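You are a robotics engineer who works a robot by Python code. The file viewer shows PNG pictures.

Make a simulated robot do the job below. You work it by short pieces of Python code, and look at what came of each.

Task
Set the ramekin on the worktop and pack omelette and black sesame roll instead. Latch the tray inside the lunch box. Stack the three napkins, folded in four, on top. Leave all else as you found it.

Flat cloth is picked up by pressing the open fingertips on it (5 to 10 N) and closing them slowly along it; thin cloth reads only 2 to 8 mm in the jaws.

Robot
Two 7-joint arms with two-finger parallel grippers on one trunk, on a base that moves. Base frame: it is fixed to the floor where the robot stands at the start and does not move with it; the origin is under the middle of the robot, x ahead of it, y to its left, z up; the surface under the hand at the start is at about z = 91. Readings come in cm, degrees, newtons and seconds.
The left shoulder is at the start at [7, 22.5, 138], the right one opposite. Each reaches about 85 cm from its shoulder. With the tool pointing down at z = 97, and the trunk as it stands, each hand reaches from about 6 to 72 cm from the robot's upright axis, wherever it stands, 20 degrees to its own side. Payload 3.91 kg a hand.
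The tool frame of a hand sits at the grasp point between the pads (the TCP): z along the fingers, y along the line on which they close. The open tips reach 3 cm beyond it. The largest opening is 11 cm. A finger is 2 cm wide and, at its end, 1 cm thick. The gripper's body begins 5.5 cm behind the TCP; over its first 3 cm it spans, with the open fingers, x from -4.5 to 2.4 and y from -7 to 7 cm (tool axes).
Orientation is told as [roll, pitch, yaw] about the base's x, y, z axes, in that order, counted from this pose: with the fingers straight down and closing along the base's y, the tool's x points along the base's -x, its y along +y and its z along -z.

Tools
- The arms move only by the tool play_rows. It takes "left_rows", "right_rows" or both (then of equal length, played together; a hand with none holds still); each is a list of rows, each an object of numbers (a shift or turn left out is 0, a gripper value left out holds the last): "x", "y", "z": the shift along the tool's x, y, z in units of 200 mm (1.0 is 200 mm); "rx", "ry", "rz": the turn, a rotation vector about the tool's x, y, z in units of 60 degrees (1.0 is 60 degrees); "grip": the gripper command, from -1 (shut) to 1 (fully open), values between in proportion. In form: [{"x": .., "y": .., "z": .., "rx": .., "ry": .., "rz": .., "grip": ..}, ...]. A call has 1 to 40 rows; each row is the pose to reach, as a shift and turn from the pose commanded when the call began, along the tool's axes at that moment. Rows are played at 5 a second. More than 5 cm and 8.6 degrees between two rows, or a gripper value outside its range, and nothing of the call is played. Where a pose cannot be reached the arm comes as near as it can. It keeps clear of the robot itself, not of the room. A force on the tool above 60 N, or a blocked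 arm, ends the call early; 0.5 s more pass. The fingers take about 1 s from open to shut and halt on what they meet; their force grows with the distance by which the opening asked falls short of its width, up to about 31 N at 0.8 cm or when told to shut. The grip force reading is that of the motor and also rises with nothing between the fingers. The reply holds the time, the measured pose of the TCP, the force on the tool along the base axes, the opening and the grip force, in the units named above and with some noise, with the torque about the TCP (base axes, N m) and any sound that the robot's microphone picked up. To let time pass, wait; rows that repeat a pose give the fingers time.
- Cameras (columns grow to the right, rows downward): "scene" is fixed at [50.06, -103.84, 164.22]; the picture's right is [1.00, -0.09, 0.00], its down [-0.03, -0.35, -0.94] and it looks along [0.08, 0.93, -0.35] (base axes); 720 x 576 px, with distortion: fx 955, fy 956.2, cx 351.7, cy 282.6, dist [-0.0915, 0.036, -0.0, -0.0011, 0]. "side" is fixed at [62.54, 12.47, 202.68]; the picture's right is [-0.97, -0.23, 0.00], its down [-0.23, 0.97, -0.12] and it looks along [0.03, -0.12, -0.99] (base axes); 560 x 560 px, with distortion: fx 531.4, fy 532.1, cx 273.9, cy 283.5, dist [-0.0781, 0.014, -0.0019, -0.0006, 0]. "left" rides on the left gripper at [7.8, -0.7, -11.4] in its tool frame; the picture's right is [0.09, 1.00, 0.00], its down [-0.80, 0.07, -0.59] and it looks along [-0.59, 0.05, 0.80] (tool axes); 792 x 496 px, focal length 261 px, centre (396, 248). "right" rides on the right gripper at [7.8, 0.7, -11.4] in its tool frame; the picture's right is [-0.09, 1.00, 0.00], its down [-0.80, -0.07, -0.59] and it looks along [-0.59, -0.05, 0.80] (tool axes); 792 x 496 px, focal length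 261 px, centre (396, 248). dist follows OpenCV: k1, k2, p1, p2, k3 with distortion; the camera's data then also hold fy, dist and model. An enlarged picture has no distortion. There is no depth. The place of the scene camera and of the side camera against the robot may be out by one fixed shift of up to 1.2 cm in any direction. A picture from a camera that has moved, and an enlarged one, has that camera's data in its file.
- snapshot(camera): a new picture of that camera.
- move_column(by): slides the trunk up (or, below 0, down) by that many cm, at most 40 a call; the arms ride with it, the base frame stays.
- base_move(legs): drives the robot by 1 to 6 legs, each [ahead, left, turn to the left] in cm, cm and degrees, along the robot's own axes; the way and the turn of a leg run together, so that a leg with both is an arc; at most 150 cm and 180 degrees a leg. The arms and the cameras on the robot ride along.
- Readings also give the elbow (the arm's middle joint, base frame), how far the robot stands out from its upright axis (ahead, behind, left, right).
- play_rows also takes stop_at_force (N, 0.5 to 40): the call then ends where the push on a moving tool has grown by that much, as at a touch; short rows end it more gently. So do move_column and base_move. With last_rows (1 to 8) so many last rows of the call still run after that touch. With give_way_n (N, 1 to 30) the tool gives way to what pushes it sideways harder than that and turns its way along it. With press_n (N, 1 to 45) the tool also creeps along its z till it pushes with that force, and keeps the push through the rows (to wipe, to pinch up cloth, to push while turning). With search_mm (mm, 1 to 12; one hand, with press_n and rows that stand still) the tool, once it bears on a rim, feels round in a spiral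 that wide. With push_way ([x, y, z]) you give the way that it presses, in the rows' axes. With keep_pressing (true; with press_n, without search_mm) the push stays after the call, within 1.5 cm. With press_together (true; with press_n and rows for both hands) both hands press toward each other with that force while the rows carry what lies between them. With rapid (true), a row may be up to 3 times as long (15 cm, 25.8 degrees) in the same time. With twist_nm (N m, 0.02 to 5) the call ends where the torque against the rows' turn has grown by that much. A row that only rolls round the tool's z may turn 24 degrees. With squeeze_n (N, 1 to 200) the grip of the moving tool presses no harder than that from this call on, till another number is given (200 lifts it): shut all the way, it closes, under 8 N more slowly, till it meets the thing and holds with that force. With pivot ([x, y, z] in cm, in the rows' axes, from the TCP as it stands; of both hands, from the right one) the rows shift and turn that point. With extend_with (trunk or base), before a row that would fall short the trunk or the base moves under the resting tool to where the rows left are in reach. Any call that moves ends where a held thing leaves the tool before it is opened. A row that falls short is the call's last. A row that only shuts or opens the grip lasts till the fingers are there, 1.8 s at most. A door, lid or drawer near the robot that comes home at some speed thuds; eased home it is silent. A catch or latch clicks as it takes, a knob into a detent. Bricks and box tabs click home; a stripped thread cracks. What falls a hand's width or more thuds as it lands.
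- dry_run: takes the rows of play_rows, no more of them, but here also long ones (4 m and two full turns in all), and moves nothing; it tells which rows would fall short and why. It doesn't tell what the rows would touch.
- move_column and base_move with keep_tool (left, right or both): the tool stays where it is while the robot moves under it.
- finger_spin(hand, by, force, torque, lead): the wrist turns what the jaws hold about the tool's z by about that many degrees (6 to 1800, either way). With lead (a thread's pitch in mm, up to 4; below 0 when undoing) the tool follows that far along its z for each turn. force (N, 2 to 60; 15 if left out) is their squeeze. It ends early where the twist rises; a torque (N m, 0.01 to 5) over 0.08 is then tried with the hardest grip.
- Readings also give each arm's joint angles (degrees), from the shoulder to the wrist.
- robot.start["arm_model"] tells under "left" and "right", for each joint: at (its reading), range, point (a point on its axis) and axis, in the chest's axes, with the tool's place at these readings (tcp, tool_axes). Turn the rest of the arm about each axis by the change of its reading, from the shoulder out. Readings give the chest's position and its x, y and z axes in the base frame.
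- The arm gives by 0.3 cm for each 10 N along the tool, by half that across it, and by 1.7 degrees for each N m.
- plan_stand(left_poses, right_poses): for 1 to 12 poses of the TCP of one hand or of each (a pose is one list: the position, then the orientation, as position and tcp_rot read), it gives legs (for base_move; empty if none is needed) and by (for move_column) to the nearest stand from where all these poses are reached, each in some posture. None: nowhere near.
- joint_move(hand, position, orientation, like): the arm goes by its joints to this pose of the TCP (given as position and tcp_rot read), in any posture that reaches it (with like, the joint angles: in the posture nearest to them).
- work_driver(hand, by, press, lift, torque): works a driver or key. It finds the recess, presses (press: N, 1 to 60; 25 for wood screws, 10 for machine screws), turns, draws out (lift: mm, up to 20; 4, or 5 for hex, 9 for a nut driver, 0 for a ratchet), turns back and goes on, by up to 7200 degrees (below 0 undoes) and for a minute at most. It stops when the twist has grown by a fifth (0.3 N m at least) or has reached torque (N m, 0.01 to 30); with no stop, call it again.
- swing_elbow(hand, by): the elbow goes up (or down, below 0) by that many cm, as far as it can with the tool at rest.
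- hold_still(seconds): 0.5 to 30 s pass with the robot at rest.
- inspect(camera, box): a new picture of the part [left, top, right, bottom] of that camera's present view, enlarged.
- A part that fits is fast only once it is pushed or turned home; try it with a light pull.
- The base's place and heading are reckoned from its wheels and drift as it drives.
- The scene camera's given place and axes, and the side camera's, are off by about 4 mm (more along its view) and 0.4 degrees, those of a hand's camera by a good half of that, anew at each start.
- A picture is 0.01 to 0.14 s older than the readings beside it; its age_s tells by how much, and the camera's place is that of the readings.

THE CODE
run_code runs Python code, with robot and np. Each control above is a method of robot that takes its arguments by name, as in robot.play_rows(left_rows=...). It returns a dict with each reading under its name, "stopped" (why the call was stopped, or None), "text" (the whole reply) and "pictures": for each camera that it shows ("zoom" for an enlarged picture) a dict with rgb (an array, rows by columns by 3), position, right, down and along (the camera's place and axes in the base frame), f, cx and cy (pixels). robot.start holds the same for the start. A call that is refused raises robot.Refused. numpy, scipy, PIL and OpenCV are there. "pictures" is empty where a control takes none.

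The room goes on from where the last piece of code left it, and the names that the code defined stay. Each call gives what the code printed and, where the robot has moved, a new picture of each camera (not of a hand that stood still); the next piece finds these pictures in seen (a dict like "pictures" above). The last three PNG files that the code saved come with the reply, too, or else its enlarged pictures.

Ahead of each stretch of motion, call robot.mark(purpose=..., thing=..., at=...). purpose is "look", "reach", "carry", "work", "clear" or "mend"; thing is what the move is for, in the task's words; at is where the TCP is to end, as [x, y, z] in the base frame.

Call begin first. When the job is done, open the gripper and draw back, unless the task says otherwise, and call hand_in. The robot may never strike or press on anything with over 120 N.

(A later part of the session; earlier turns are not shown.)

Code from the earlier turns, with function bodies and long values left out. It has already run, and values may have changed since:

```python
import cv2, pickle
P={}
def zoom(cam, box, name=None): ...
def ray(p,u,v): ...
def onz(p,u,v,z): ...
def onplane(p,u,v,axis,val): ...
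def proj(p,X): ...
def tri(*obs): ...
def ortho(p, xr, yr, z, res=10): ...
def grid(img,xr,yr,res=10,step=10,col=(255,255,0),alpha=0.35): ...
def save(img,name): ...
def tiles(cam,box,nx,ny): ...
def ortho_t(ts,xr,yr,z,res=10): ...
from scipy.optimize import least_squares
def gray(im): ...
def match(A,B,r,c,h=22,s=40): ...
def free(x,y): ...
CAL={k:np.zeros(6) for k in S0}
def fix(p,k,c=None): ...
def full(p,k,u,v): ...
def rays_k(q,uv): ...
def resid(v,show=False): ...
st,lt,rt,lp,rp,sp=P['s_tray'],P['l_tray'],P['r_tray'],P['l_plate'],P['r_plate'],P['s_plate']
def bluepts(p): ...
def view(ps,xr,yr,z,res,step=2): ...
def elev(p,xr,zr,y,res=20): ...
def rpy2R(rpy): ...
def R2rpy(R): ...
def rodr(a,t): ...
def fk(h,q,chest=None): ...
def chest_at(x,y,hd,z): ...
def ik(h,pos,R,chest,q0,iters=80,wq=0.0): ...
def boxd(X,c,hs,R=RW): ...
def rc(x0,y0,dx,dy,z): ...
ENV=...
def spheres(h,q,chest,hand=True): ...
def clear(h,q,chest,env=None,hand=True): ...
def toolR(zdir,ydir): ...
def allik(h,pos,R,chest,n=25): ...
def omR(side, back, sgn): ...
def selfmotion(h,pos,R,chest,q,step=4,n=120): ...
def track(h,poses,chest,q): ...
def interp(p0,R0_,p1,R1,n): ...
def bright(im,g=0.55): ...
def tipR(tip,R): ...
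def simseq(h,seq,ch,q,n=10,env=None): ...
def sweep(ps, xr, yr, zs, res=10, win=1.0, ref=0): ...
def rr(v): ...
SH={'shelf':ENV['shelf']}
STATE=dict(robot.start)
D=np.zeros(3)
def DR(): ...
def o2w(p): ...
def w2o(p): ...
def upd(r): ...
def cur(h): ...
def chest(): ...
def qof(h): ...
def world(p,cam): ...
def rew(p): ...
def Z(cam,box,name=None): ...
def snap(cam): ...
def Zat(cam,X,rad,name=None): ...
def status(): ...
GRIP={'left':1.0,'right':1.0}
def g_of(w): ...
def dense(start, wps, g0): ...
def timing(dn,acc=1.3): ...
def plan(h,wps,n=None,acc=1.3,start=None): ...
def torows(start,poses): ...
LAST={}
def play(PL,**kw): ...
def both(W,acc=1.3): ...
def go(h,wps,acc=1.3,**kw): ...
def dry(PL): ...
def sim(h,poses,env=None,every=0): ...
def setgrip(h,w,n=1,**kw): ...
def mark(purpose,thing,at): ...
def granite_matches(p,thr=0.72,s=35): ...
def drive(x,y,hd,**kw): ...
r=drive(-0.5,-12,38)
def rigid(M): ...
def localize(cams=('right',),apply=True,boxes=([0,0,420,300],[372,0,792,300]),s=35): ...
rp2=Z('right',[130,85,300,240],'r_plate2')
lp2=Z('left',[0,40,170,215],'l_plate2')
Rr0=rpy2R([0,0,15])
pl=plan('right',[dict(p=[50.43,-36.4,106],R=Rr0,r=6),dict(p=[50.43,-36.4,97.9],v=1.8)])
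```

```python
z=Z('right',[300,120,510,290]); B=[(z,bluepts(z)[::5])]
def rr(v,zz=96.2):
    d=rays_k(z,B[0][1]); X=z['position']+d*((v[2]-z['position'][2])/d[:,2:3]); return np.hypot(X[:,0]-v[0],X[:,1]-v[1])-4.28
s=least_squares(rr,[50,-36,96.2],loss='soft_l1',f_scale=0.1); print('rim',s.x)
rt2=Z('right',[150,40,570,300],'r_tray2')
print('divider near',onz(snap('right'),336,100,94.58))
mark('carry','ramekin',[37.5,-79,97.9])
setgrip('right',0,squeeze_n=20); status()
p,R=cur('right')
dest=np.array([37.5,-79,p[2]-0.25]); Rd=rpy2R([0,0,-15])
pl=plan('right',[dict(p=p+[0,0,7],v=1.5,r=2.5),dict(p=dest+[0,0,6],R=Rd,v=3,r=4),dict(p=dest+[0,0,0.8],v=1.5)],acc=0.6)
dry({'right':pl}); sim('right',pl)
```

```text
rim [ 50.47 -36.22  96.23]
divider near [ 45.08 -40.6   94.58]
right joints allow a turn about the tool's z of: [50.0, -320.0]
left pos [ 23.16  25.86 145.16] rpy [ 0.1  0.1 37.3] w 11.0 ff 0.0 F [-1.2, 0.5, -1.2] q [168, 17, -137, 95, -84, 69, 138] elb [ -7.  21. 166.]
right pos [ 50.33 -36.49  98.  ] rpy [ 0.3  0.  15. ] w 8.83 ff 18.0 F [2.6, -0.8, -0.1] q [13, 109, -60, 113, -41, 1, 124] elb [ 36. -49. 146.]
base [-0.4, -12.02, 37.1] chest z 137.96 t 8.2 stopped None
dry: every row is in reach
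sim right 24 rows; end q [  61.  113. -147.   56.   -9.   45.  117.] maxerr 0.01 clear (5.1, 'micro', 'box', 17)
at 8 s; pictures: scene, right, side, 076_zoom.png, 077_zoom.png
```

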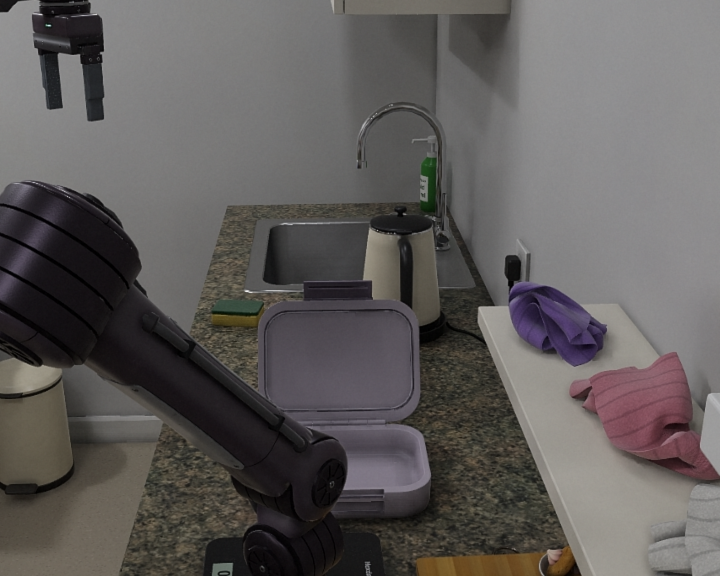

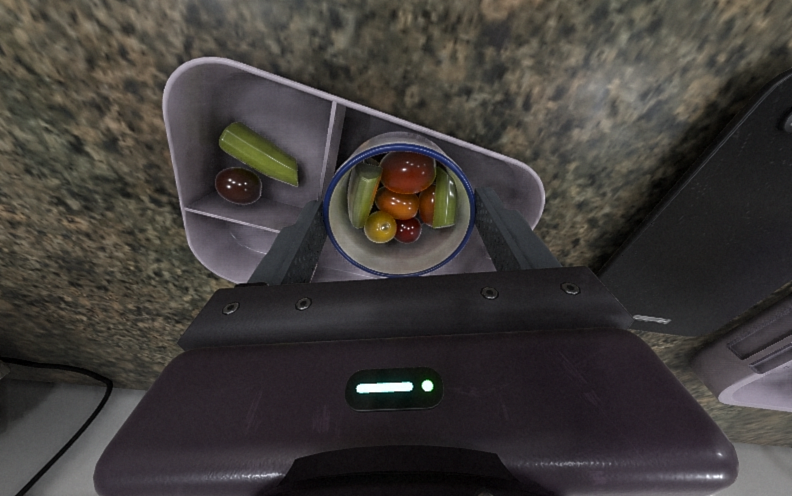

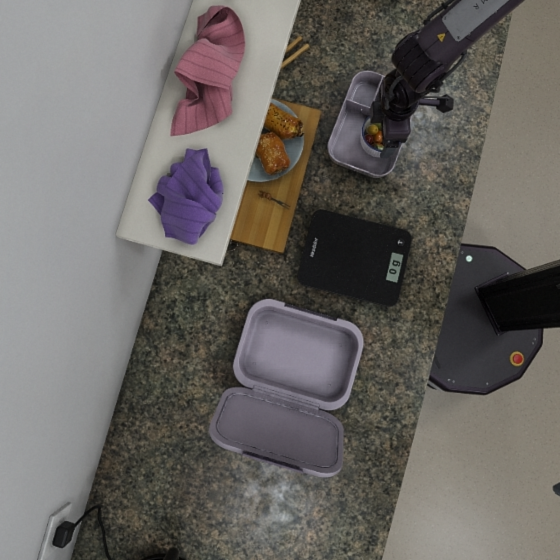

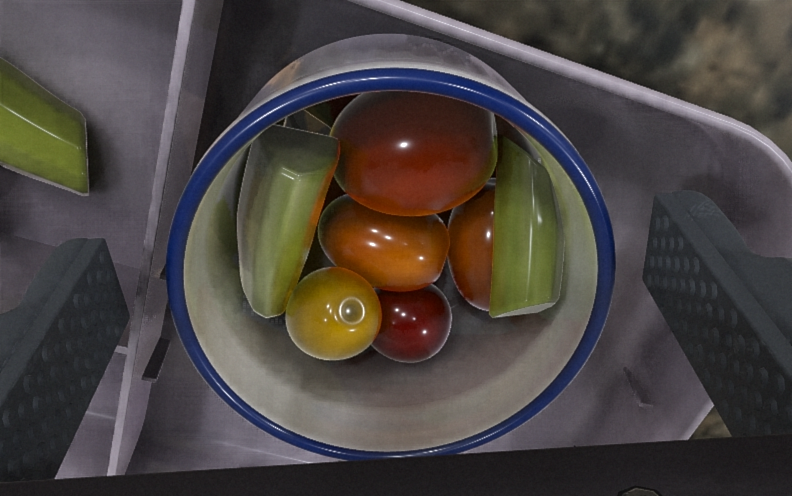

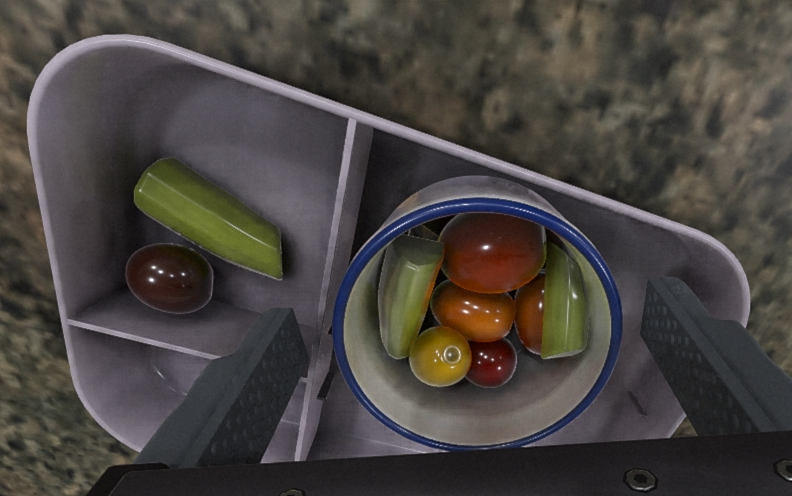

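```python
play({'right':pl}); status()
p,R=cur('right')
go('right',[dict(p=p-[0,0,1.3],v=0.3)],stop_at_force=5); status()
```

```text
right joints allow a turn about the tool's z of: [130.0, -290.0]
left pos [ 23.12  25.84 145.16] rpy [ 0.1  0.1 37.3] w 11.0 ff 0.0 F [0.0, 0.2, 1.0] q [168, 17, -137, 95, -84, 69, 138] elb [ -7.  21. 166.]
right pos [ 37.42 -79.03  98.57] rpy [ -0.3  -0.3 -15.1] w 8.83 ff 18.6 F [0.2, -0.7, -3.5] q [60, 113, -146, 57, -7, 44, 118] elb [ 28. -54. 142.]
base [-0.4, -12.02, 37.1] chest z 137.96 t 13.5 stopped None
right joints allow a turn about the tool's z of: [130.0, -280.0]|stopped in row 5 (right hand): the force on the tool changed by as much as was asked; the commanded pose now lies on the row's line, as far along as the tool got
STOPPED stopped in row 5 (right hand): the force on the tool changed by as much as was asked; the commanded pose now lies on the row's line, as far along as the tool got
left pos [ 23.16  25.82 145.15] rpy [ 0.1  0.1 37.3] w 11.0 ff 0.0 F [-0.4, 1.9, 0.8] q [168, 17, -137, 95, -84, 69, 139] elb [ -7.  21. 166.]
right pos [ 37.45 -79.03  97.75] rpy [ -0.2  -0.1 -15.1] w 8.83 ff 17.5 F [0.0, 0.4, -4.2] q [70, 115, -146, 54, -21, 42, 106] elb [ 26. -54. 141.]
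base [-0.4, -12.02, 37.1] chest z 138.06 t 15.0 stopped stopped in row 5 (right hand): the force on the tool changed by as much as was asked; the commanded pose now lies on the row's line, as far along as the tool got
at 15 s; pictures: scene, right, side
```

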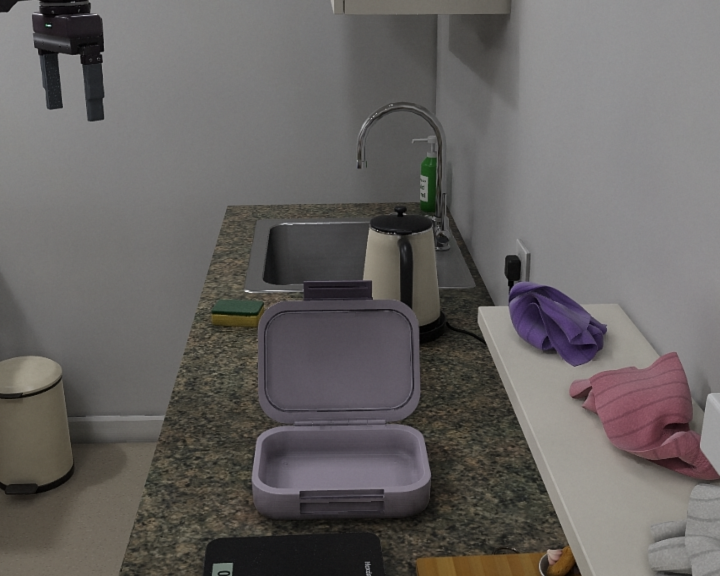

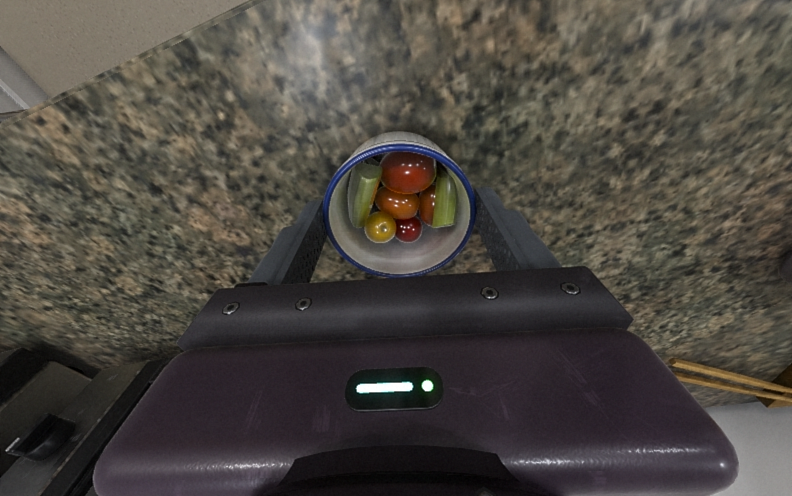

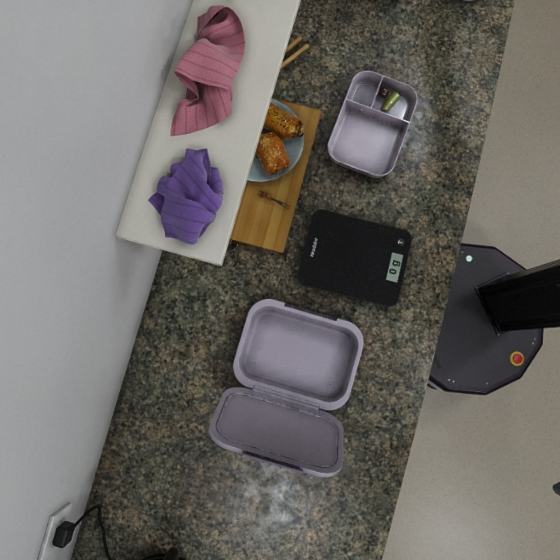

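```python
p,R=cur('right')
mark('clear','ramekin',p+[0,3,9])
pl=[(p,R,1.0)]; GRIP['right']=1.0
play({'right':pl}); 
go('right',[dict(p=p+[0,0,4.5],v=2.5,r=2),dict(p=p+[1,4,8])]); status()
Rpre=omR(45,20,1); PRE=tipR([66,-29,100.5],Rpre)
pl=plan('right',[dict(p=[50,-50,108],R=rpy2R([-15,-5,-45]),r=15),dict(p=PRE[0],R=Rpre)])
dry({'right':pl}); q=sim('right',pl,every=3)
ch=chest()
sm=selfmotion('right',*PRE,ch,q,n=200)
for s in sm[::8]: print('     ',s.round(),fk('right',s,ch)[2][3].round(),clear('right',s,ch,SH))
print('here'); sm=selfmotion('right',*cur('right'),ch,ik('right',*cur('right'),ch,qof('right'))[0],n=200)
for s in sm[::8]: print('     ',s.round(),fk('right',s,ch)[2][3].round())
```

```text
right joints allow a turn about the tool's z of: [130.0, -280.0]
right joints allow a turn about the tool's z of: [100.0, -350.0]
left pos [ 23.13  25.84 145.16] rpy [ 0.1  0.1 37.3] w 11.0 ff 0.0 F [-0.1, 1.0, 0.1] q [168, 17, -137, 95, -84, 69, 139] elb [ -7.  21. 166.]
right pos [ 38.47 -75.06 105.83] rpy [ -0.3  -0.1 -15.1] w 11.0 ff 0.1 F [1.4, -0.4, -0.3] q [46, 127, -118, 73, -30, 39, 105] elb [ 24. -53. 149.]
base [-0.4, -12.02, 37.1] chest z 138.06 t 17.6 stopped None
dry: right hand would fall short: row 10, 11, 12, 13, 14, 15, 16, 17, 18 (row 10: joint 5, 7 at its end (1 is at the shoulder); short by 3.4 cm and 6.0 degrees; another posture of the arm reaches the last pose; with extend_with the robot looks for a place from which the rows are in reach)
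0 [ 38.9 -74.1 105.9] [  46.  127. -115.   76.  -31.   37.  107.] 0.0 (5.4, 'micro', 'box')
3 [ 42.9 -65.5 106.7] [  42.  131. -100.   94.  -42.   20.  125.] 0.0 (8.4, 'micro', 'body')
6 [ 47.9 -55.  107.2] [ 42. 126. -83. 106. -58.   6. 154.] 0.0 (16.9, 'shelf', 'j6')
9 [ 53.5 -44.8 106.5] [  96.  115. -106.  107.  -84.  -21.  172.] 2.6 (12.7, 'shelf', 'body')
12 [ 58.9 -36.4 104.7] [ 160.  147. -147.  115.  -47. -108.  132.] 7.8 (8.8, 'shelf', 'body')
15 [ 63.7 -29.  103. ] [ 170.  147. -147.  106.  -84.  -87.  172.] 8.3 (8.4, 'shelf', 'body')
sim right 18 rows; end q [ 170.  147. -147.  106.  -74.  -86.  172.] maxerr 9.99 clear (5.2, 'micro', 'box', 1)
      [ 170.  147. -147.  106.  -74.  -86.  172.] [ 27. -41. 114.] (6.9, 'shelf', 'body')
here
      [ -32.  105. -112.   66.   60.   25.  171.] [ 38. -48. 143.]
      [  -9.  109. -120.   70.   46.   33.  160.] [ 36. -48. 146.]
      [   9.  115. -122.   74.   26.   39.  146.] [ 33. -50. 149.]
      [  24.  121. -121.   76.    4.   42.  130.] [ 30. -51. 150.]
      [  39.  125. -119.   75.  -19.   40.  113.] [ 26. -53. 150.]
      [  54.  128. -115.   72.  -41.   35.   98.] [ 22. -54. 147.]
      [  70.  130. -111.   66.  -60.   25.   83.] [ 20. -55. 143.]
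      [  87.  132. -104.   60.  -76.    9.   71.] [ 18. -56. 138.]
at 18 s; pictures: scene, right, side
```

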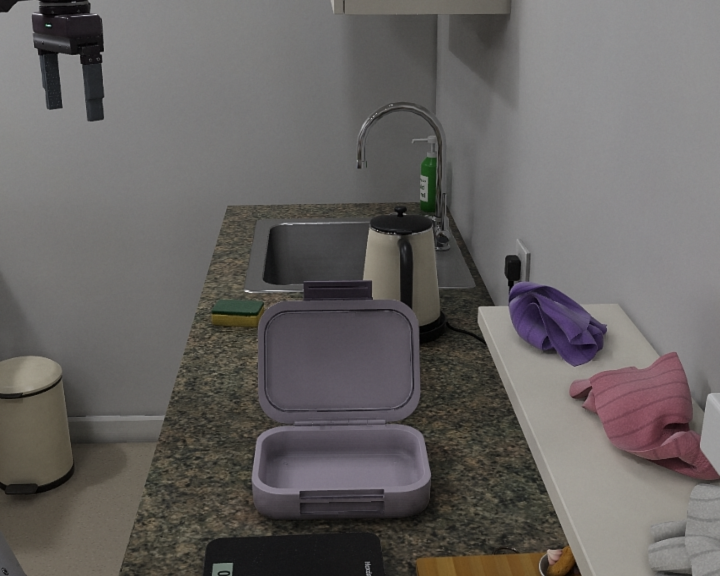

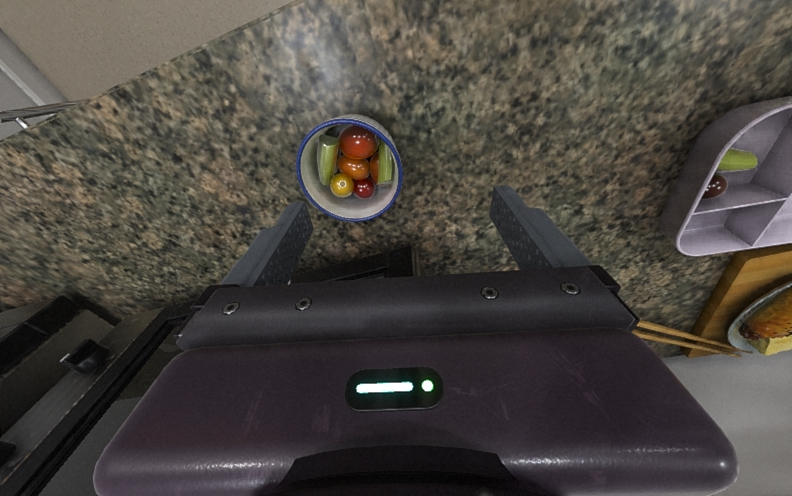

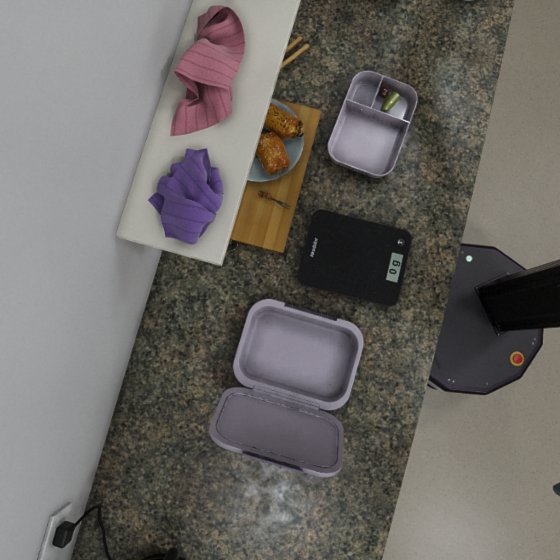

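```python
ENV['tray']=(np.array([52.6,-38.8,93]),(8.5,12,2)); ENV['ram']=(np.array([37.5,-79,93.5]),(4.5,4.5,2.8)); ENV['box']=(np.array([57.5,13,93.5]),(12.5,9.5,2.5)); ENV['lid']=(np.array([58.5,28,106]),(12.5,6,10)); ENV['food']=(np.array([76,-25,94]),(12,16,3))
def jpath(h,q0,q1,ch,n=16):
    ps=[fk(h,q0+(q1-q0)*t,ch)[0] for t in np.linspace(0,1,n)]
    cl=min(clear(h,q0+(q1-q0)*t,ch) for t in np.linspace(0,1,n))
    a,b=ps[0],ps[-1]; u=(b-a)/np.linalg.norm(b-a)
    dev=max(np.linalg.norm(p-a-u*np.clip((p-a)@u,0,np.linalg.norm(b-a))) for p in ps)
    return round(dev,1), round(min(a[2],b[2])-min(p[2] for p in ps),1), round(max(p[0] for p in ps),1), cl
ch=chest()
starts={'here':qof('right')}
for nm,(pp,rpy) in {'A':([46,-48,112],[0,0,-15]),'B':([45,-40,110],[0,0,-15]),'C':([42,-55,112],[0,0,-15])}.items():
    starts[nm]=track('right',interp(*cur('right'),np.array(pp,float),rpy2R(rpy),10),ch,qof('right'))[-1][0]
for tip,side,back in [([64,-29,102],45,20),([60,-30,104],45,30),([56,-32,106],40,40),([60,-32,106],45,45)]:
    Rp=omR(side,back,1); E=tipR(tip,Rp)
    qe,e=ik('right',*E,ch,[10,30,-10,90,10,-100,100]); 
    if e>0.1: print('no',tip); continue
    sm=selfmotion('right',*E,ch,qe,n=100)
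    print(tip,side,back,len(sm))
    for nm,qs in starts.items():
        res=[(jpath('right',qs,s,ch),s) for s in sm[::5]]
        b=min(res,key=lambda r:r[0][0]); print('  ',nm,qs.round(),b[0],b[1].round())
```

```text
[64, -29, 102] 45 20 35
   here [  46.  127. -118.   73.  -30.   39.  105.] (np.float64(16.3), np.float64(8.7), np.float64(72.0), (1.4, 'food', 'body')) [   2.   35.    4.   99.  -37. -112.  156.]
   A [ 38. 137. -76. 119. -51.  19. 136.] (np.float64(13.5), np.float64(0.0), np.float64(71.5), (2.6, 'shelf', 'body')) [   2.   35.    4.   99.  -37. -112.  156.]
   B [ 41. 131. -71. 129. -54.  10. 149.] (np.float64(15.3), np.float64(0.0), np.float64(70.7), (2.9, 'shelf', 'body')) [   0.   40.   -1.  100.  -21. -111.  147.]
   C [ 38. 144. -88. 115. -44.  23. 125.] (np.float64(11.7), np.float64(0.0), np.float64(71.5), (3.6, 'shelf', 'body')) [   2.   35.    4.   99.  -37. -112.  156.]
[60, -30, 104] 45 30 36
   here [  46.  127. -118.   73.  -30.   39.  105.] (np.float64(16.7), np.float64(13.2), np.float64(65.6), (-0.4, 'food', 'body')) [  -9.   34.   10.  112.  -47. -114.  172.]
   A [ 38. 137. -76. 119. -51.  19. 136.] (np.float64(13.1), np.float64(0.0), np.float64(68.3), (7.5, 'shelf', 'body')) [ -11.   59.  -14.  115.   16. -110.  139.]
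   B [ 41. 131. -71. 129. -54.  10. 149.] (np.float64(14.1), np.float64(0.0), np.float64(69.2), (6.1, 'shelf', 'body')) [  12.   70.  -49.  112.   51. -115.  122.]
   C [ 38. 144. -88. 115. -44.  23. 125.] (np.float64(11.3), np.float64(0.0), np.float64(67.3), (8.7, 'shelf', 'body')) [ -13.   53.   -6.  115.    1. -110.  147.]
[56, -32, 106] 40 40 68
   here [  46.  127. -118.   73.  -30.   39.  105.] (np.float64(17.8), np.float64(9.7), np.float64(65.4), (1.9, 'tray', 'cam')) [  78.   83. -132.  126.   71. -111.  133.]
   A [ 38. 137. -76. 119. -51.  19. 136.] (np.float64(9.0), np.float64(2.4), np.float64(63.2), (10.4, 'tray', 'cam')) [  90.   80. -147.  125.   76. -112.  131.]
   B [ 41. 131. -71. 129. -54.  10. 149.] (np.float64(8.8), np.float64(1.5), np.float64(62.1), (11.1, 'tray', 'body')) [  90.   80. -147.  125.   76. -112.  131.]
   C [ 38. 144. -88. 115. -44.  23. 125.] (np.float64(10.6), np.float64(4.5), np.float64(62.0), (8.3, 'tray', 'cam')) [  90.   80. -147.  125.   76. -112.  131.]
[60, -32, 106] 45 45 53
   here [  46.  127. -118.   73.  -30.   39.  105.] (np.float64(17.2), np.float64(9.3), np.float64(67.2), (0.7, 'micro', 'body')) [ -25.   65.   -3.  121.   -0. -105.  168.]
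   A [ 38. 137. -76. 119. -51.  19. 136.] (np.float64(8.6), np.float64(1.8), np.float64(66.2), (9.0, 'shelf', 'body')) [  82.   75. -136.  116.   73. -115.  133.]
   B [ 41. 131. -71. 129. -54.  10. 149.] (np.float64(7.4), np.float64(1.1), np.float64(65.2), (9.6, 'shelf', 'body')) [  82.   75. -136.  116.   73. -115.  133.]
   C [ 38. 144. -88. 115. -44.  23. 125.] (np.float64(9.5), np.float64(0.8), np.float64(66.0), (9.6, 'shelf', 'box')) [ -23.   71.  -11.  121.   15. -105.  161.]
at 18 s; pictures: none, as the robot has not moved
```

```python
E2={k:ENV[k] for k in ('shelf','wall','top')}
for dz in (0,-5):
    ch=chest(); ch=(ch[0]+[0,0,dz],ch[1])
    E=tipR([60,-30,104],omR(45,30,1)); q,e=ik('right',*E,ch,[-13,53,-6,115,1,-110,147]); print(dz,q.round(),e)
    Rpl=rodr([0,0,1],np.radians(75.6))@omR(45,8,1)
    seq=[('in',tipR([72,-29,99],omR(45,25,1))),('over',tipR([79.3,-29,97.5],omR(45,14,1))),('grasp',tipR([79.7,-29,94.2],omR(45,8,1))),('lift',tipR([79.5,-29,96],omR(45,10,1))),('lift',tipR([79,-29,98.5],omR(45,25,1))),
      ('back',tipR([67,-30,99.5],omR(45,25,1))),('over',tipR([53,-37.5,98],Rpl)),('place',tipR([53,-37.5,92.4],Rpl)),('up',tipR([53,-37.5,100],Rpl)),('roll',tipR([72.3,-34,99],rpy2R([0,-25,-20]))),('roll',tipR([72.3,-34,93.8],rpy2R([0,-25,-20]))),('roll',tipR([53.5,-32,92],rpy2R([0,-25,-8]))),('div',([52.3,-41.7,96],rpy2R([0,0,-7.6])))]
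    simseq('right',seq,ch,q,env=E2)
print(R2rpy(Rpl))
```

```text
0 [ -13.   53.   -6.  115.    1. -110.  147.] 0.0019372757304642002
in         [ 14.  46. -18.  82.  -6. -98. 142.] err 0.0 (5.4, 'shelf', 'j6') elb [ 37. -38. 118.]
over       [ 38.  39. -26.  48. -11. -90. 133.] err 0.0 (1.5, 'shelf', 'j6') elb [ 43. -30. 120.]
grasp      [ 48.  33. -32.  29. -11. -83. 128.] err 0.02 (2.0, 'shelf', 'j5') elb [ 44. -26. 122.]
lift       [ 43.  36. -29.  39. -12. -87. 130.] err 0.01 (1.7, 'shelf', 'j5') elb [ 43. -28. 121.]
lift       [ 31.  43. -27.  61.  -7. -89. 140.] err 0.02 (1.7, 'shelf', 'j6') elb [ 41. -34. 120.]
back       [   2.   48.  -12.   94.   -4. -102.  143.] err 0.02 (1.9, 'shelf', 'j6') elb [ 34. -41. 118.]
over       [-65.  18.  39. 128. -12. -32.  69.] err 0.01 (9.5, 'top', 'cam') elb [  5. -49. 125.]
place      [-60.  18.  31. 119.  -4. -28.  61.] err 0.01 (4.2, 'top', 'cam') elb [  6. -48. 122.]
up         [-66.  17.  43. 131. -17. -34.  72.] err 0.02 (5.0, 'top', 'cam') elb [  5. -49. 125.]
roll       [ -1.  54.  18.  82. -73. -53. 116.] err 0.01 (2.7, 'shelf', 'j6') elb [ 35. -44. 121.]
roll       [ -3.  53.  13.  78. -59. -51. 108.] err 0.01 (2.7, 'shelf', 'j6') elb [ 34. -44. 120.]
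roll       [-50.  43.  30. 118. -46. -50. 105.] err 0.01 (6.1, 'shelf', 'j6') elb [ 20. -52. 123.]
div        [-44.  55.  42.  95. -84. -25. 114.] err 0.0 (8.5, 'top', 'body') elb [ 26. -52. 125.]
-5 [ -13.   52.    1.  120.    0. -115.  141.] 0.040991540795868815
in         [  14.   47.  -13.   88.   -6. -103.  137.] err 0.0 (5.4, 'shelf', 'j6') elb [ 37. -39. 113.]
over       [ 37.  41. -21.  57. -12. -96. 129.] err 0.0 (1.5, 'shelf', 'j6') elb [ 43. -32. 116.]
grasp      [ 44.  37. -26.  43. -12. -92. 126.] err 0.02 (2.0, 'shelf', 'j6') elb [ 44. -29. 117.]
lift       [ 41.  39. -23.  50. -13. -95. 127.] err 0.0 (2.5, 'shelf', 'j5') elb [ 43. -30. 116.]
lift       [ 30.  45. -22.  68.  -8. -94. 136.] err 0.02 (1.7, 'shelf', 'j6') elb [ 41. -35. 115.]
back       [   2.   48.   -6.  100.   -4. -107.  137.] err 0.02 (1.9, 'shelf', 'j6') elb [ 34. -42. 113.]
over       [-66.  16.  50. 134. -26. -35.  77.] err 0.02 (9.5, 'top', 'cam') elb [  4. -49. 120.]
place      [-62.  14.  39. 127. -14. -32.  65.] err 0.01 (4.2, 'top', 'cam') elb [  4. -47. 118.]
up         [-66.  16.  54. 137. -32. -36.  82.] err 0.02 (5.0, 'top', 'cam') elb [  4. -49. 120.]
roll       [-31.  99.   9.  91. -57. -15. 152.] err 0.02 (3.1, 'shelf', 'j6') elb [ 40. -47. 136.]
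roll       [-49. 105.  13.  88. -44. -12. 157.] err 0.02 (3.1, 'shelf', 'j6') elb [ 42. -44. 137.]
roll       [-13. 115. -42. 126. -21. -30. 158.] err 0.01 (6.4, 'shelf', 'j5') elb [ 39. -45. 144.]
div        [-13. 124. -51. 110. -20.  14. 151.] err 0.0 (8.5, 'top', 'body') elb [ 38. -44. 148.]
[ 11.24 -44.45 -15.52]
at 18 s; pictures: none, as the robot has not moved
```

```python
def jmove(h,pos,R,like=None):
    kw={} if like is None else {'like':[float(x) for x in like]}
    r=upd(robot.joint_move(hand=h,position=[float(x) for x in w2o(pos)],orientation=[float(x) for x in R2rpy(DR().T@R)],**kw)); LAST['r']=r
    print('jmove',r['stopped'],'|',r['text'].split('\n')[-1]); return r
mark('reach','omelette',tipR([79.7,-29,94.2],omR(45,8,1))[0])
go('right',[dict(p=[42,-55,112],w=5.8)])
ch=chest(); E=tipR([60,-30,104],omR(45,30,1)); qe,e=ik('right',*E,ch,[-11,50,-4,115,-5,-110,149]); print(qe.round(),qof('right'),jpath('right',qof('right'),qe,ch))
jp=jpath('right',qof('right'),qe,ch)
if jp[3][0]>4: jmove('right',*E,like=qe)
status()
```

```text
right joints allow a turn about the tool's z of: [50.0, -330.0]
[ -14.   51.   -3.  115.   -5. -110.  150.] [ 37.4 144.9 -88.  116.  -42.4  22.6 124.7] (np.float64(11.3), np.float64(0.4), np.float64(66.7), (9.0, 'shelf', 'body'))
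jmove None | chest axes: [[0.7997, 0.6004, -0.0025], [-0.6004, 0.7997, 0.0012], [0.0027, 0.0006, 1.0]]
left pos [ 23.12  25.86 145.17] rpy [ 0.1  0.1 37.3] w 11.0 ff 0.1 F [0.4, 0.4, 1.2] q [168, 17, -137, 95, -84, 69, 138] elb [ -7.  21. 166.]
right pos [ 58.71 -28.01 105.82] rpy [  39.2  -37.5 -109.9] w 5.82 ff 0.1 F [1.1, -0.8, -1.2] q [-15, 53, -4, 116, 0, -110, 148] elb [ 31. -46. 120.]
base [-0.4, -12.02, 37.1] chest z 137.91 t 23.1 stopped None
at 23 s; pictures: scene, right, side
```

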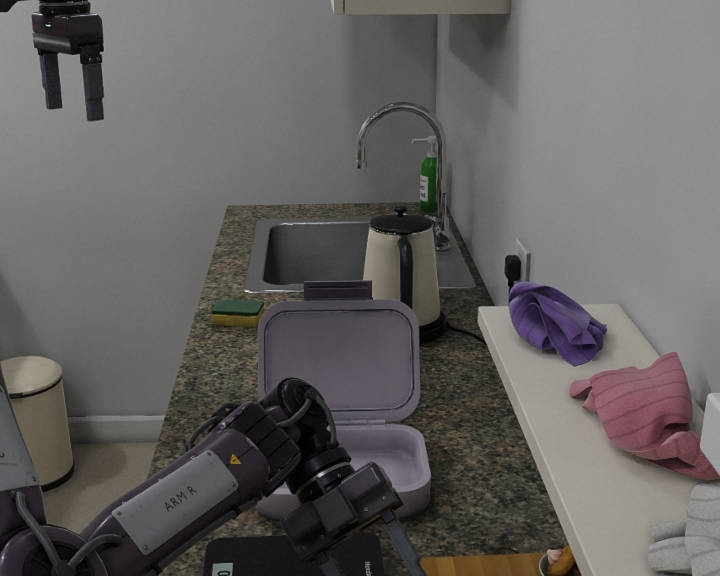

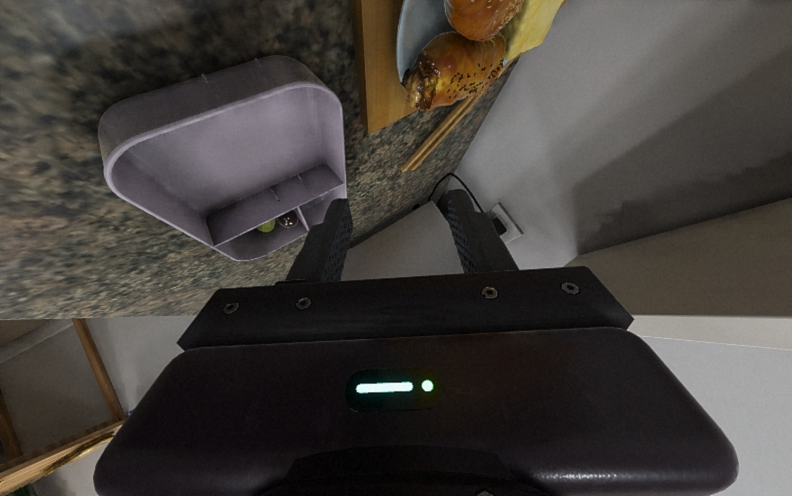

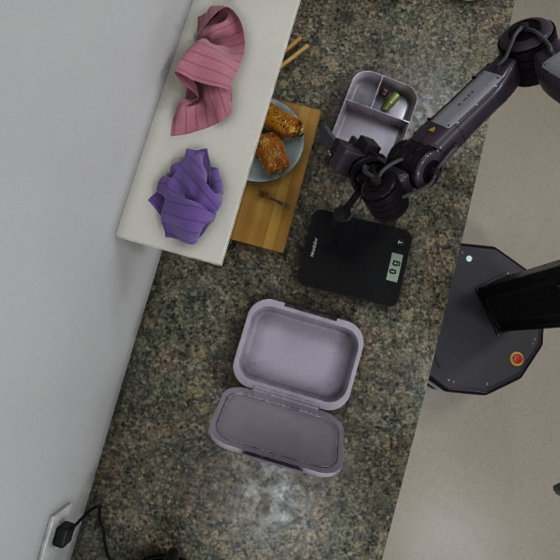

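```python
def wp(tip,R,**k): return dict(p=tipR(tip,R)[0],R=R,**k)
pl=plan('right',[wp([68,-29.3,100.6],omR(45,26,1),r=4),wp([75,-29,99.6],omR(45,23,1),v=2)])
dry({'right':pl}); sim('right',pl,E2)
play({'right':pl}); status()
print(clear('right',qof('right'),chest(),SH))
pl=plan('right',[wp([79.3,-29,98.6],omR(45,16,1),v=1.5,r=1),wp([79.7,-29,94.2],omR(45,8,1),v=1)]); sim('right',pl,E2,2)
Z('right',[300,0,620,260],'r_om1'); Z('scene',[380,400,620,576])
```

```text
dry: every row is in reach
sim right 8 rows; end q [ 20.  45. -18.  75.  -9. -96. 139.] maxerr 0.02 clear (2.2, 'shelf', 'j6', 7)
right joints allow a turn about the tool's z of: [110.0, -360.0]
left pos [ 23.09  25.83 145.19] rpy [ 0.1  0.1 37.3] w 11.0 ff 0.1 F [0.9, 0.8, 2.0] q [168, 17, -137, 95, -84, 69, 138] elb [ -7.  21. 166.]
right pos [ 73.95 -26.95 101.54] rpy [  30.7  -41.1 -104.3] w 5.82 ff 0.1 F [-1.2, 0.6, -1.0] q [20, 45, -19, 75, -7, -97, 138] elb [ 39. -36. 118.]
base [-0.4, -12.02, 37.1] chest z 137.91 t 25.3 stopped None
(2.3, 'shelf', 'j6')
0 [ 74.9 -27.  101.3] [ 23.  44. -19.  72.  -8. -96. 137.] 0.0 (1.4, 'shelf', 'j6')
2 [ 77.8 -27.  100.8] [ 32.  41. -22.  59. -10. -93. 133.] 0.0 (0.7, 'shelf', 'j6')
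4 [ 78.7 -26.9  99. ] [ 38.  39. -25.  48. -11. -90. 131.] 0.0 (2.1, 'shelf', 'j5')
6 [ 79.  -26.9  97. ] [ 42.  36. -28.  39. -11. -87. 129.] 0.0 (2.4, 'shelf', 'j5')
sim right 8 rows; end q [ 45.  34. -30.  34. -11. -85. 128.] maxerr 0.01 clear (0.7, 'shelf', 'j6', 1)
at 25 s; pictures: scene, right, side, 094_zoom.png, 095_zoom.png
```

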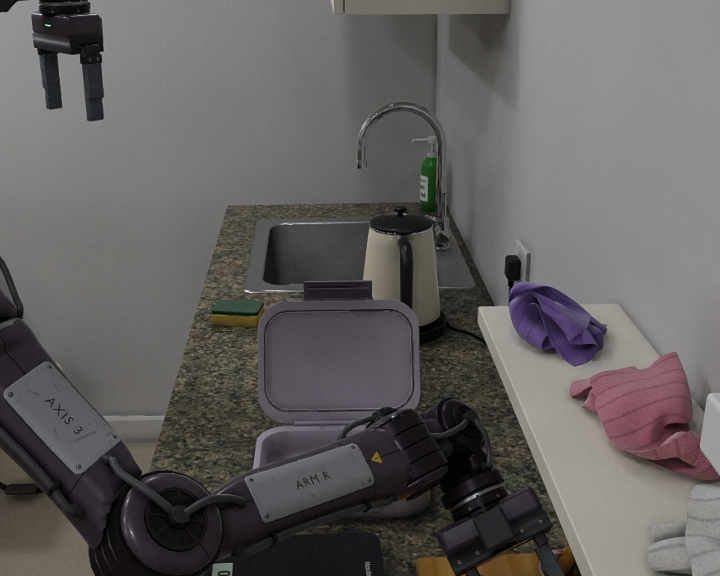

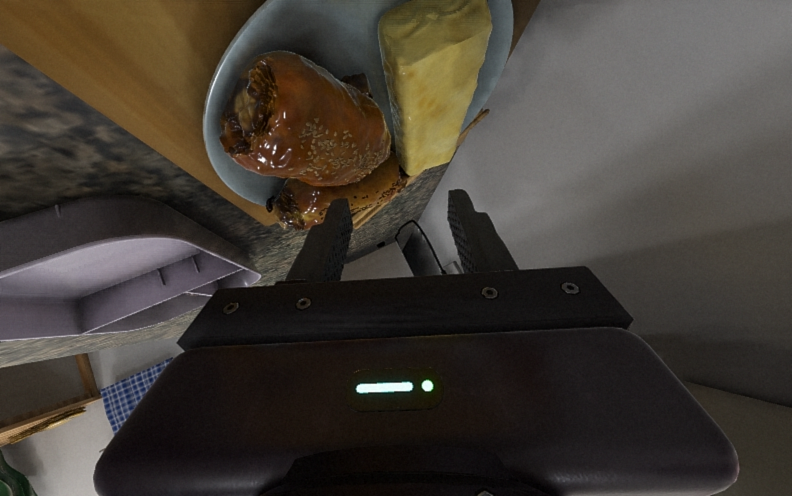

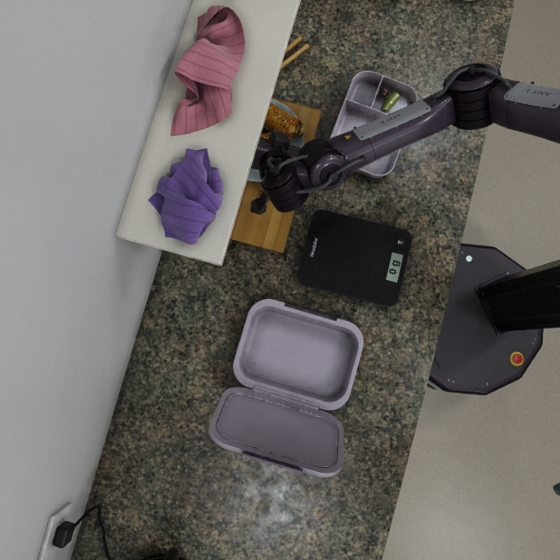

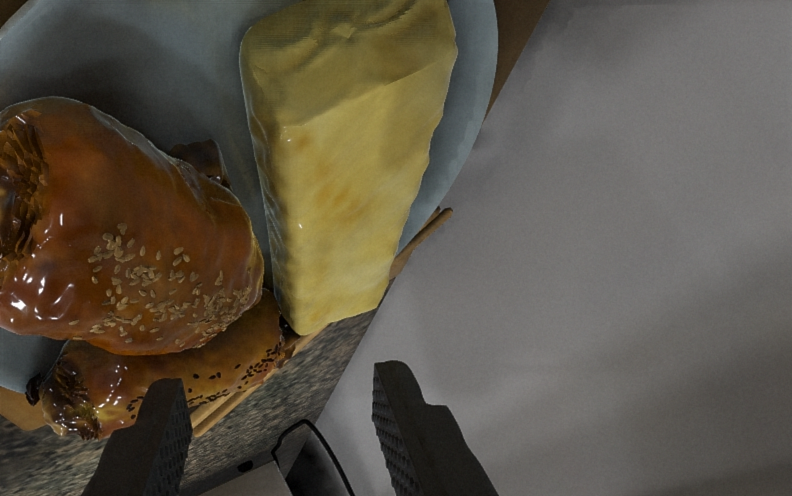

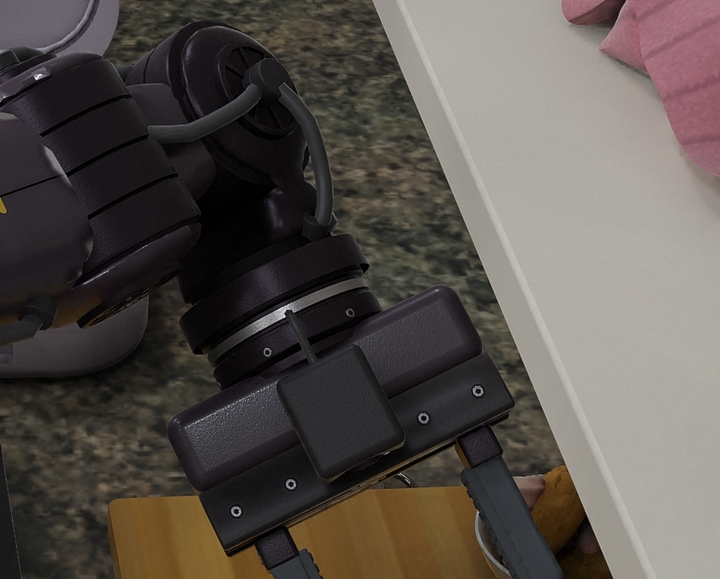

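```python
ro=P['r_om1']; print(ro['position'])
for nm,(u,v) in {'white edge':(263,275),'white edge2':(250,225),'white edge3':(255,305)}.items():
    print(nm,[onplane(ro,u,v,1,y) for y in (-27,-28.5,-30)])
print('om near-bottom',[onz(ro,u,v,93.25) for u,v in [(241,60),(252,150),(265,230)]])
print('om near-top',[onz(ro,u,v,95.6) for u,v in [(280,128),(292,230),(300,333)]])
print('om far-top',[onz(ro,u,v,95.7) for u,v in [(455,55),(428,165),(398,245),(378,308)]])
print('end corners', tri((ro,455,50),(rp,468,379))) 
save(np.hstack([bright(view([ro],(70,86),(-38,-19),95.6,34,1)),bright(view([rp2],(70,86),(-38,-19),95.6,34,1),0.8)]),'o1.png')
```

```text
[ 71.93 -13.68 104.05]
white edge [array([ 75.98, -27.  ,  96.54]), array([ 76.43, -28.5 ,  95.69]), array([ 76.89, -30.  ,  94.84])]
white edge2 [array([ 76.35, -27.  ,  94.88]), array([ 76.84, -28.5 ,  93.85]), array([ 77.34, -30.  ,  92.82])]
white edge3 [array([ 75.34, -27.  ,  97.31]), array([ 75.73, -28.5 ,  96.55]), array([ 76.11, -30.  ,  95.79])]
om near-bottom [array([ 76.89, -23.46,  93.25]), array([ 77.19, -26.18,  93.25]), array([ 77.74, -29.97,  93.25])]
om near-top [array([ 76.74, -23.15,  95.6 ]), array([ 77.4 , -26.92,  95.6 ]), array([ 78.52, -34.5 ,  95.6 ])]
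om far-top [array([ 81.15, -22.85,  95.7 ]), array([ 81.85, -26.31,  95.7 ]), array([ 82.14, -30.22,  95.7 ]), array([ 82.75, -35.29,  95.7 ])]
end corners (array([ 81.34, -23.45,  94.75]), array([0.54, 0.54]))
at 25 s; pictures: o1.png
```

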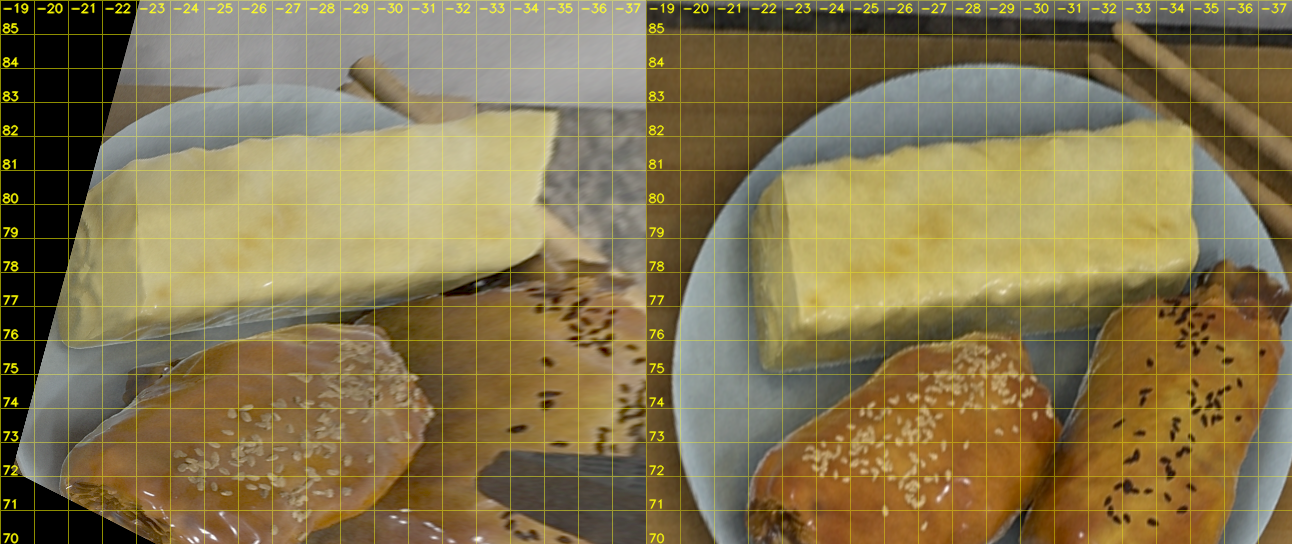

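```python
Rg=omR(45,6,1)
pl1=plan('right',[wp([78.6,-31,98.7],omR(45,19,1),v=1.5,r=1.2,w=5.5),wp([80.3,-31.2,97.3],omR(45,9,1),v=1.2)])
pl2=plan('right',[wp([80.3,-31.2,94.5],Rg,v=0.5)],start=pl1[-1][:2])
dry({'right':pl1+pl2}); sim('right',pl1+pl2,E2,2)
play({'right':pl1}); status(); print(clear('right',qof('right'),chest(),SH))
z=Z('right',[280,40,540,280],'r_om2'); save(bright(z['rgb']),'o1.png')
```

```text
dry: every row is in reach
0 [ 74.7 -27.4 101.4] [ 22.  45. -19.  73.  -8. -96. 137.] 0.0 (1.6, 'shelf', 'j6')
2 [ 77.1 -28.6 100.8] [ 27.  44. -20.  64.  -9. -92. 134.] 0.0 (0.8, 'shelf', 'j6')
4 [ 79.1 -29.1  99.8] [ 37.  41. -23.  49. -12. -90. 129.] 0.0 (1.2, 'shelf', 'j5')
6 [ 79.7 -29.1  98.9] [ 42.  38. -25.  41. -12. -88. 127.] 0.0 (0.5, 'shelf', 'j5')
8 [ 79.8 -29.1  98. ] [ 44.  37. -27.  37. -12. -86. 126.] 0.0 (0.9, 'shelf', 'j5')
10 [ 79.8 -29.1  97. ] [ 46.  36. -29.  32. -11. -84. 125.] 0.0 (1.5, 'shelf', 'j5')
sim right 12 rows; end q [ 47.  35. -29.  30. -11. -84. 125.] maxerr 0.02 clear (0.3, 'shelf', 'j5', 5)
right joints allow a turn about the tool's z of: [110.0, -340.0]
left pos [ 23.09  25.82 145.2 ] rpy [ 0.1  0.1 37.3] w 11.0 ff 0.0 F [1.2, 0.9, 1.2] q [168, 17, -136, 95, -84, 69, 138] elb [ -7.  21. 166.]
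right pos [ 79.8  -29.18  99.41] rpy [ 12.8 -44.2 -92.3] w 5.52 ff 0.1 F [0.3, 1.6, -0.6] q [41, 39, -24, 43, -12, -89, 126] elb [ 43. -30. 121.]
base [-0.4, -12.02, 37.1] chest z 137.91 t 27.0 stopped None
(0.4, 'shelf', 'j5')
at 27 s; pictures: scene, right, side, o1.png
```

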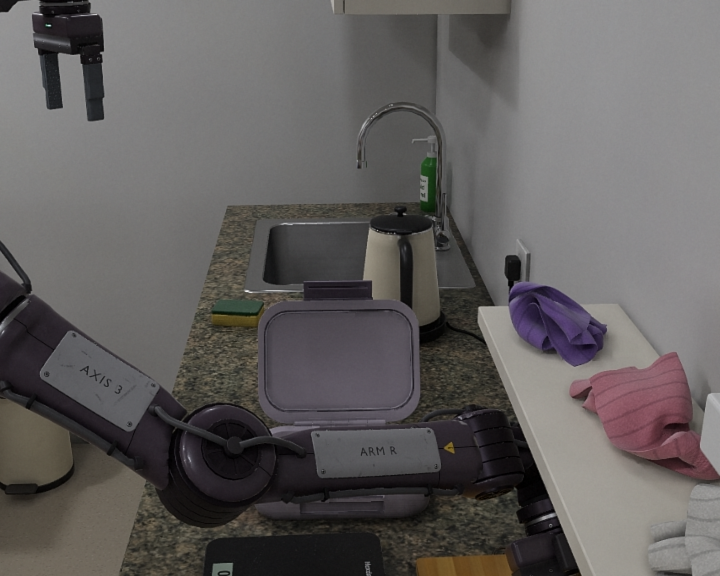

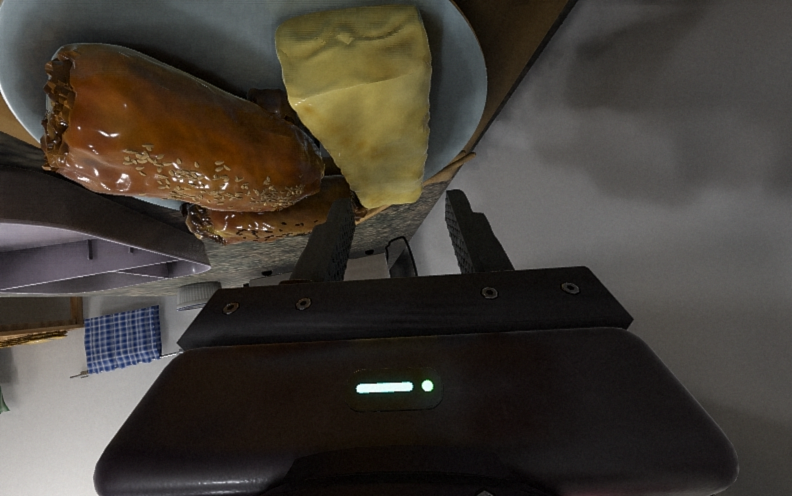

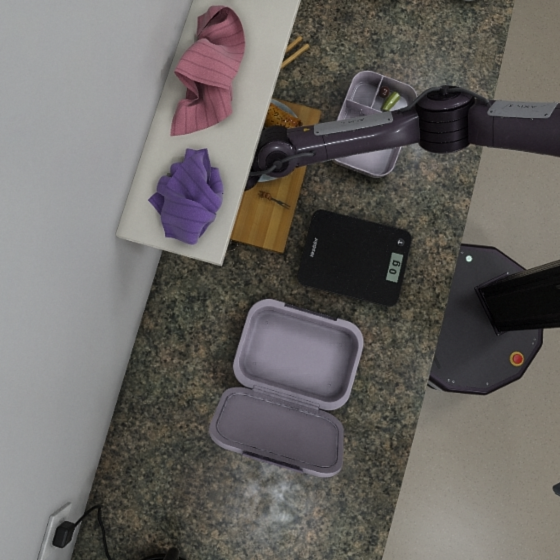

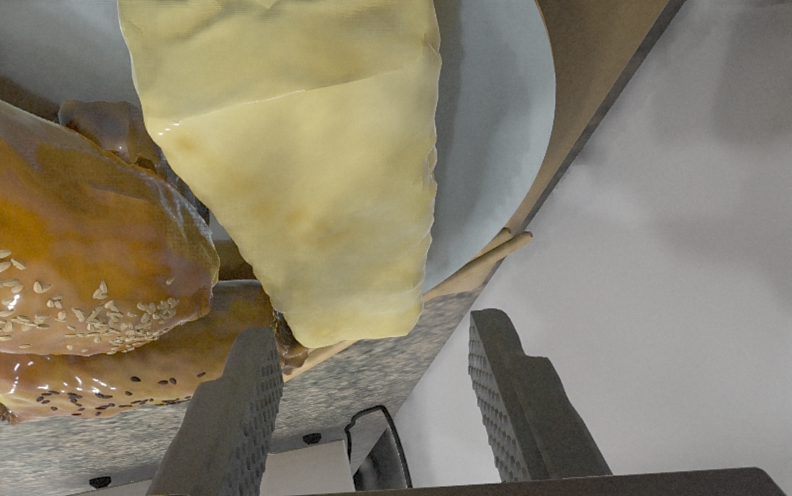

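```python
def drawfingers(im,z,p,R,w,col=(255,255,0)):
    for sg in (-1,1):
        b=w/2
        for poly in ([(1,b,-2),(1,b,3),(-1,b,3),(-1,b,-2)],[(1,b,3),(1,b+1,3),(1,b+1,0),(1,b+1.5,0),(1,b+1.5,-2)],[(-1,b,3),(-1,b+1,3),(1,b+1,3)]):
            c=proj(z,[p+R@[a,sg*bb,zz] for a,bb,zz in poly]); cv2.polylines(im,[np.round(c).astype(np.int32)],False,col,1,cv2.LINE_AA)
    return im
z=P['r_om2']; im=bright(z['rgb']).copy()
drawfingers(im,z,*cur('right'),5.5,(0,255,255)); drawfingers(im,z,*tipR([80.3,-31.2,94.5],Rg),5.5)
im2=bright(ro['rgb']).copy(); drawfingers(im2,ro,*tipR([80.3,-31.2,94.5],Rg),5.5)
save(np.hstack([im,im2]),'o1.png')
print('near-top',[onz(z,u,v,95.5) for u,v in [(158,140),(215,215),(258,280),(295,335)]])
print('far-top',[onz(z,u,v,95.6) for u,v in [(438,60),(436,170),(428,260),(418,320)]])
```

```text
near-top [array([ 76.85, -23.76,  95.5 ]), array([ 77.26, -26.02,  95.5 ]), array([ 77.67, -29.15,  95.5 ]), array([ 78.28, -33.65,  95.5 ])]
far-top [array([ 81.33, -22.92,  95.6 ]), array([ 81.8 , -25.63,  95.6 ]), array([ 82.3 , -29.61,  95.6 ]), array([ 82.72, -34.28,  95.6 ])]
at 27 s; pictures: o1.png
```

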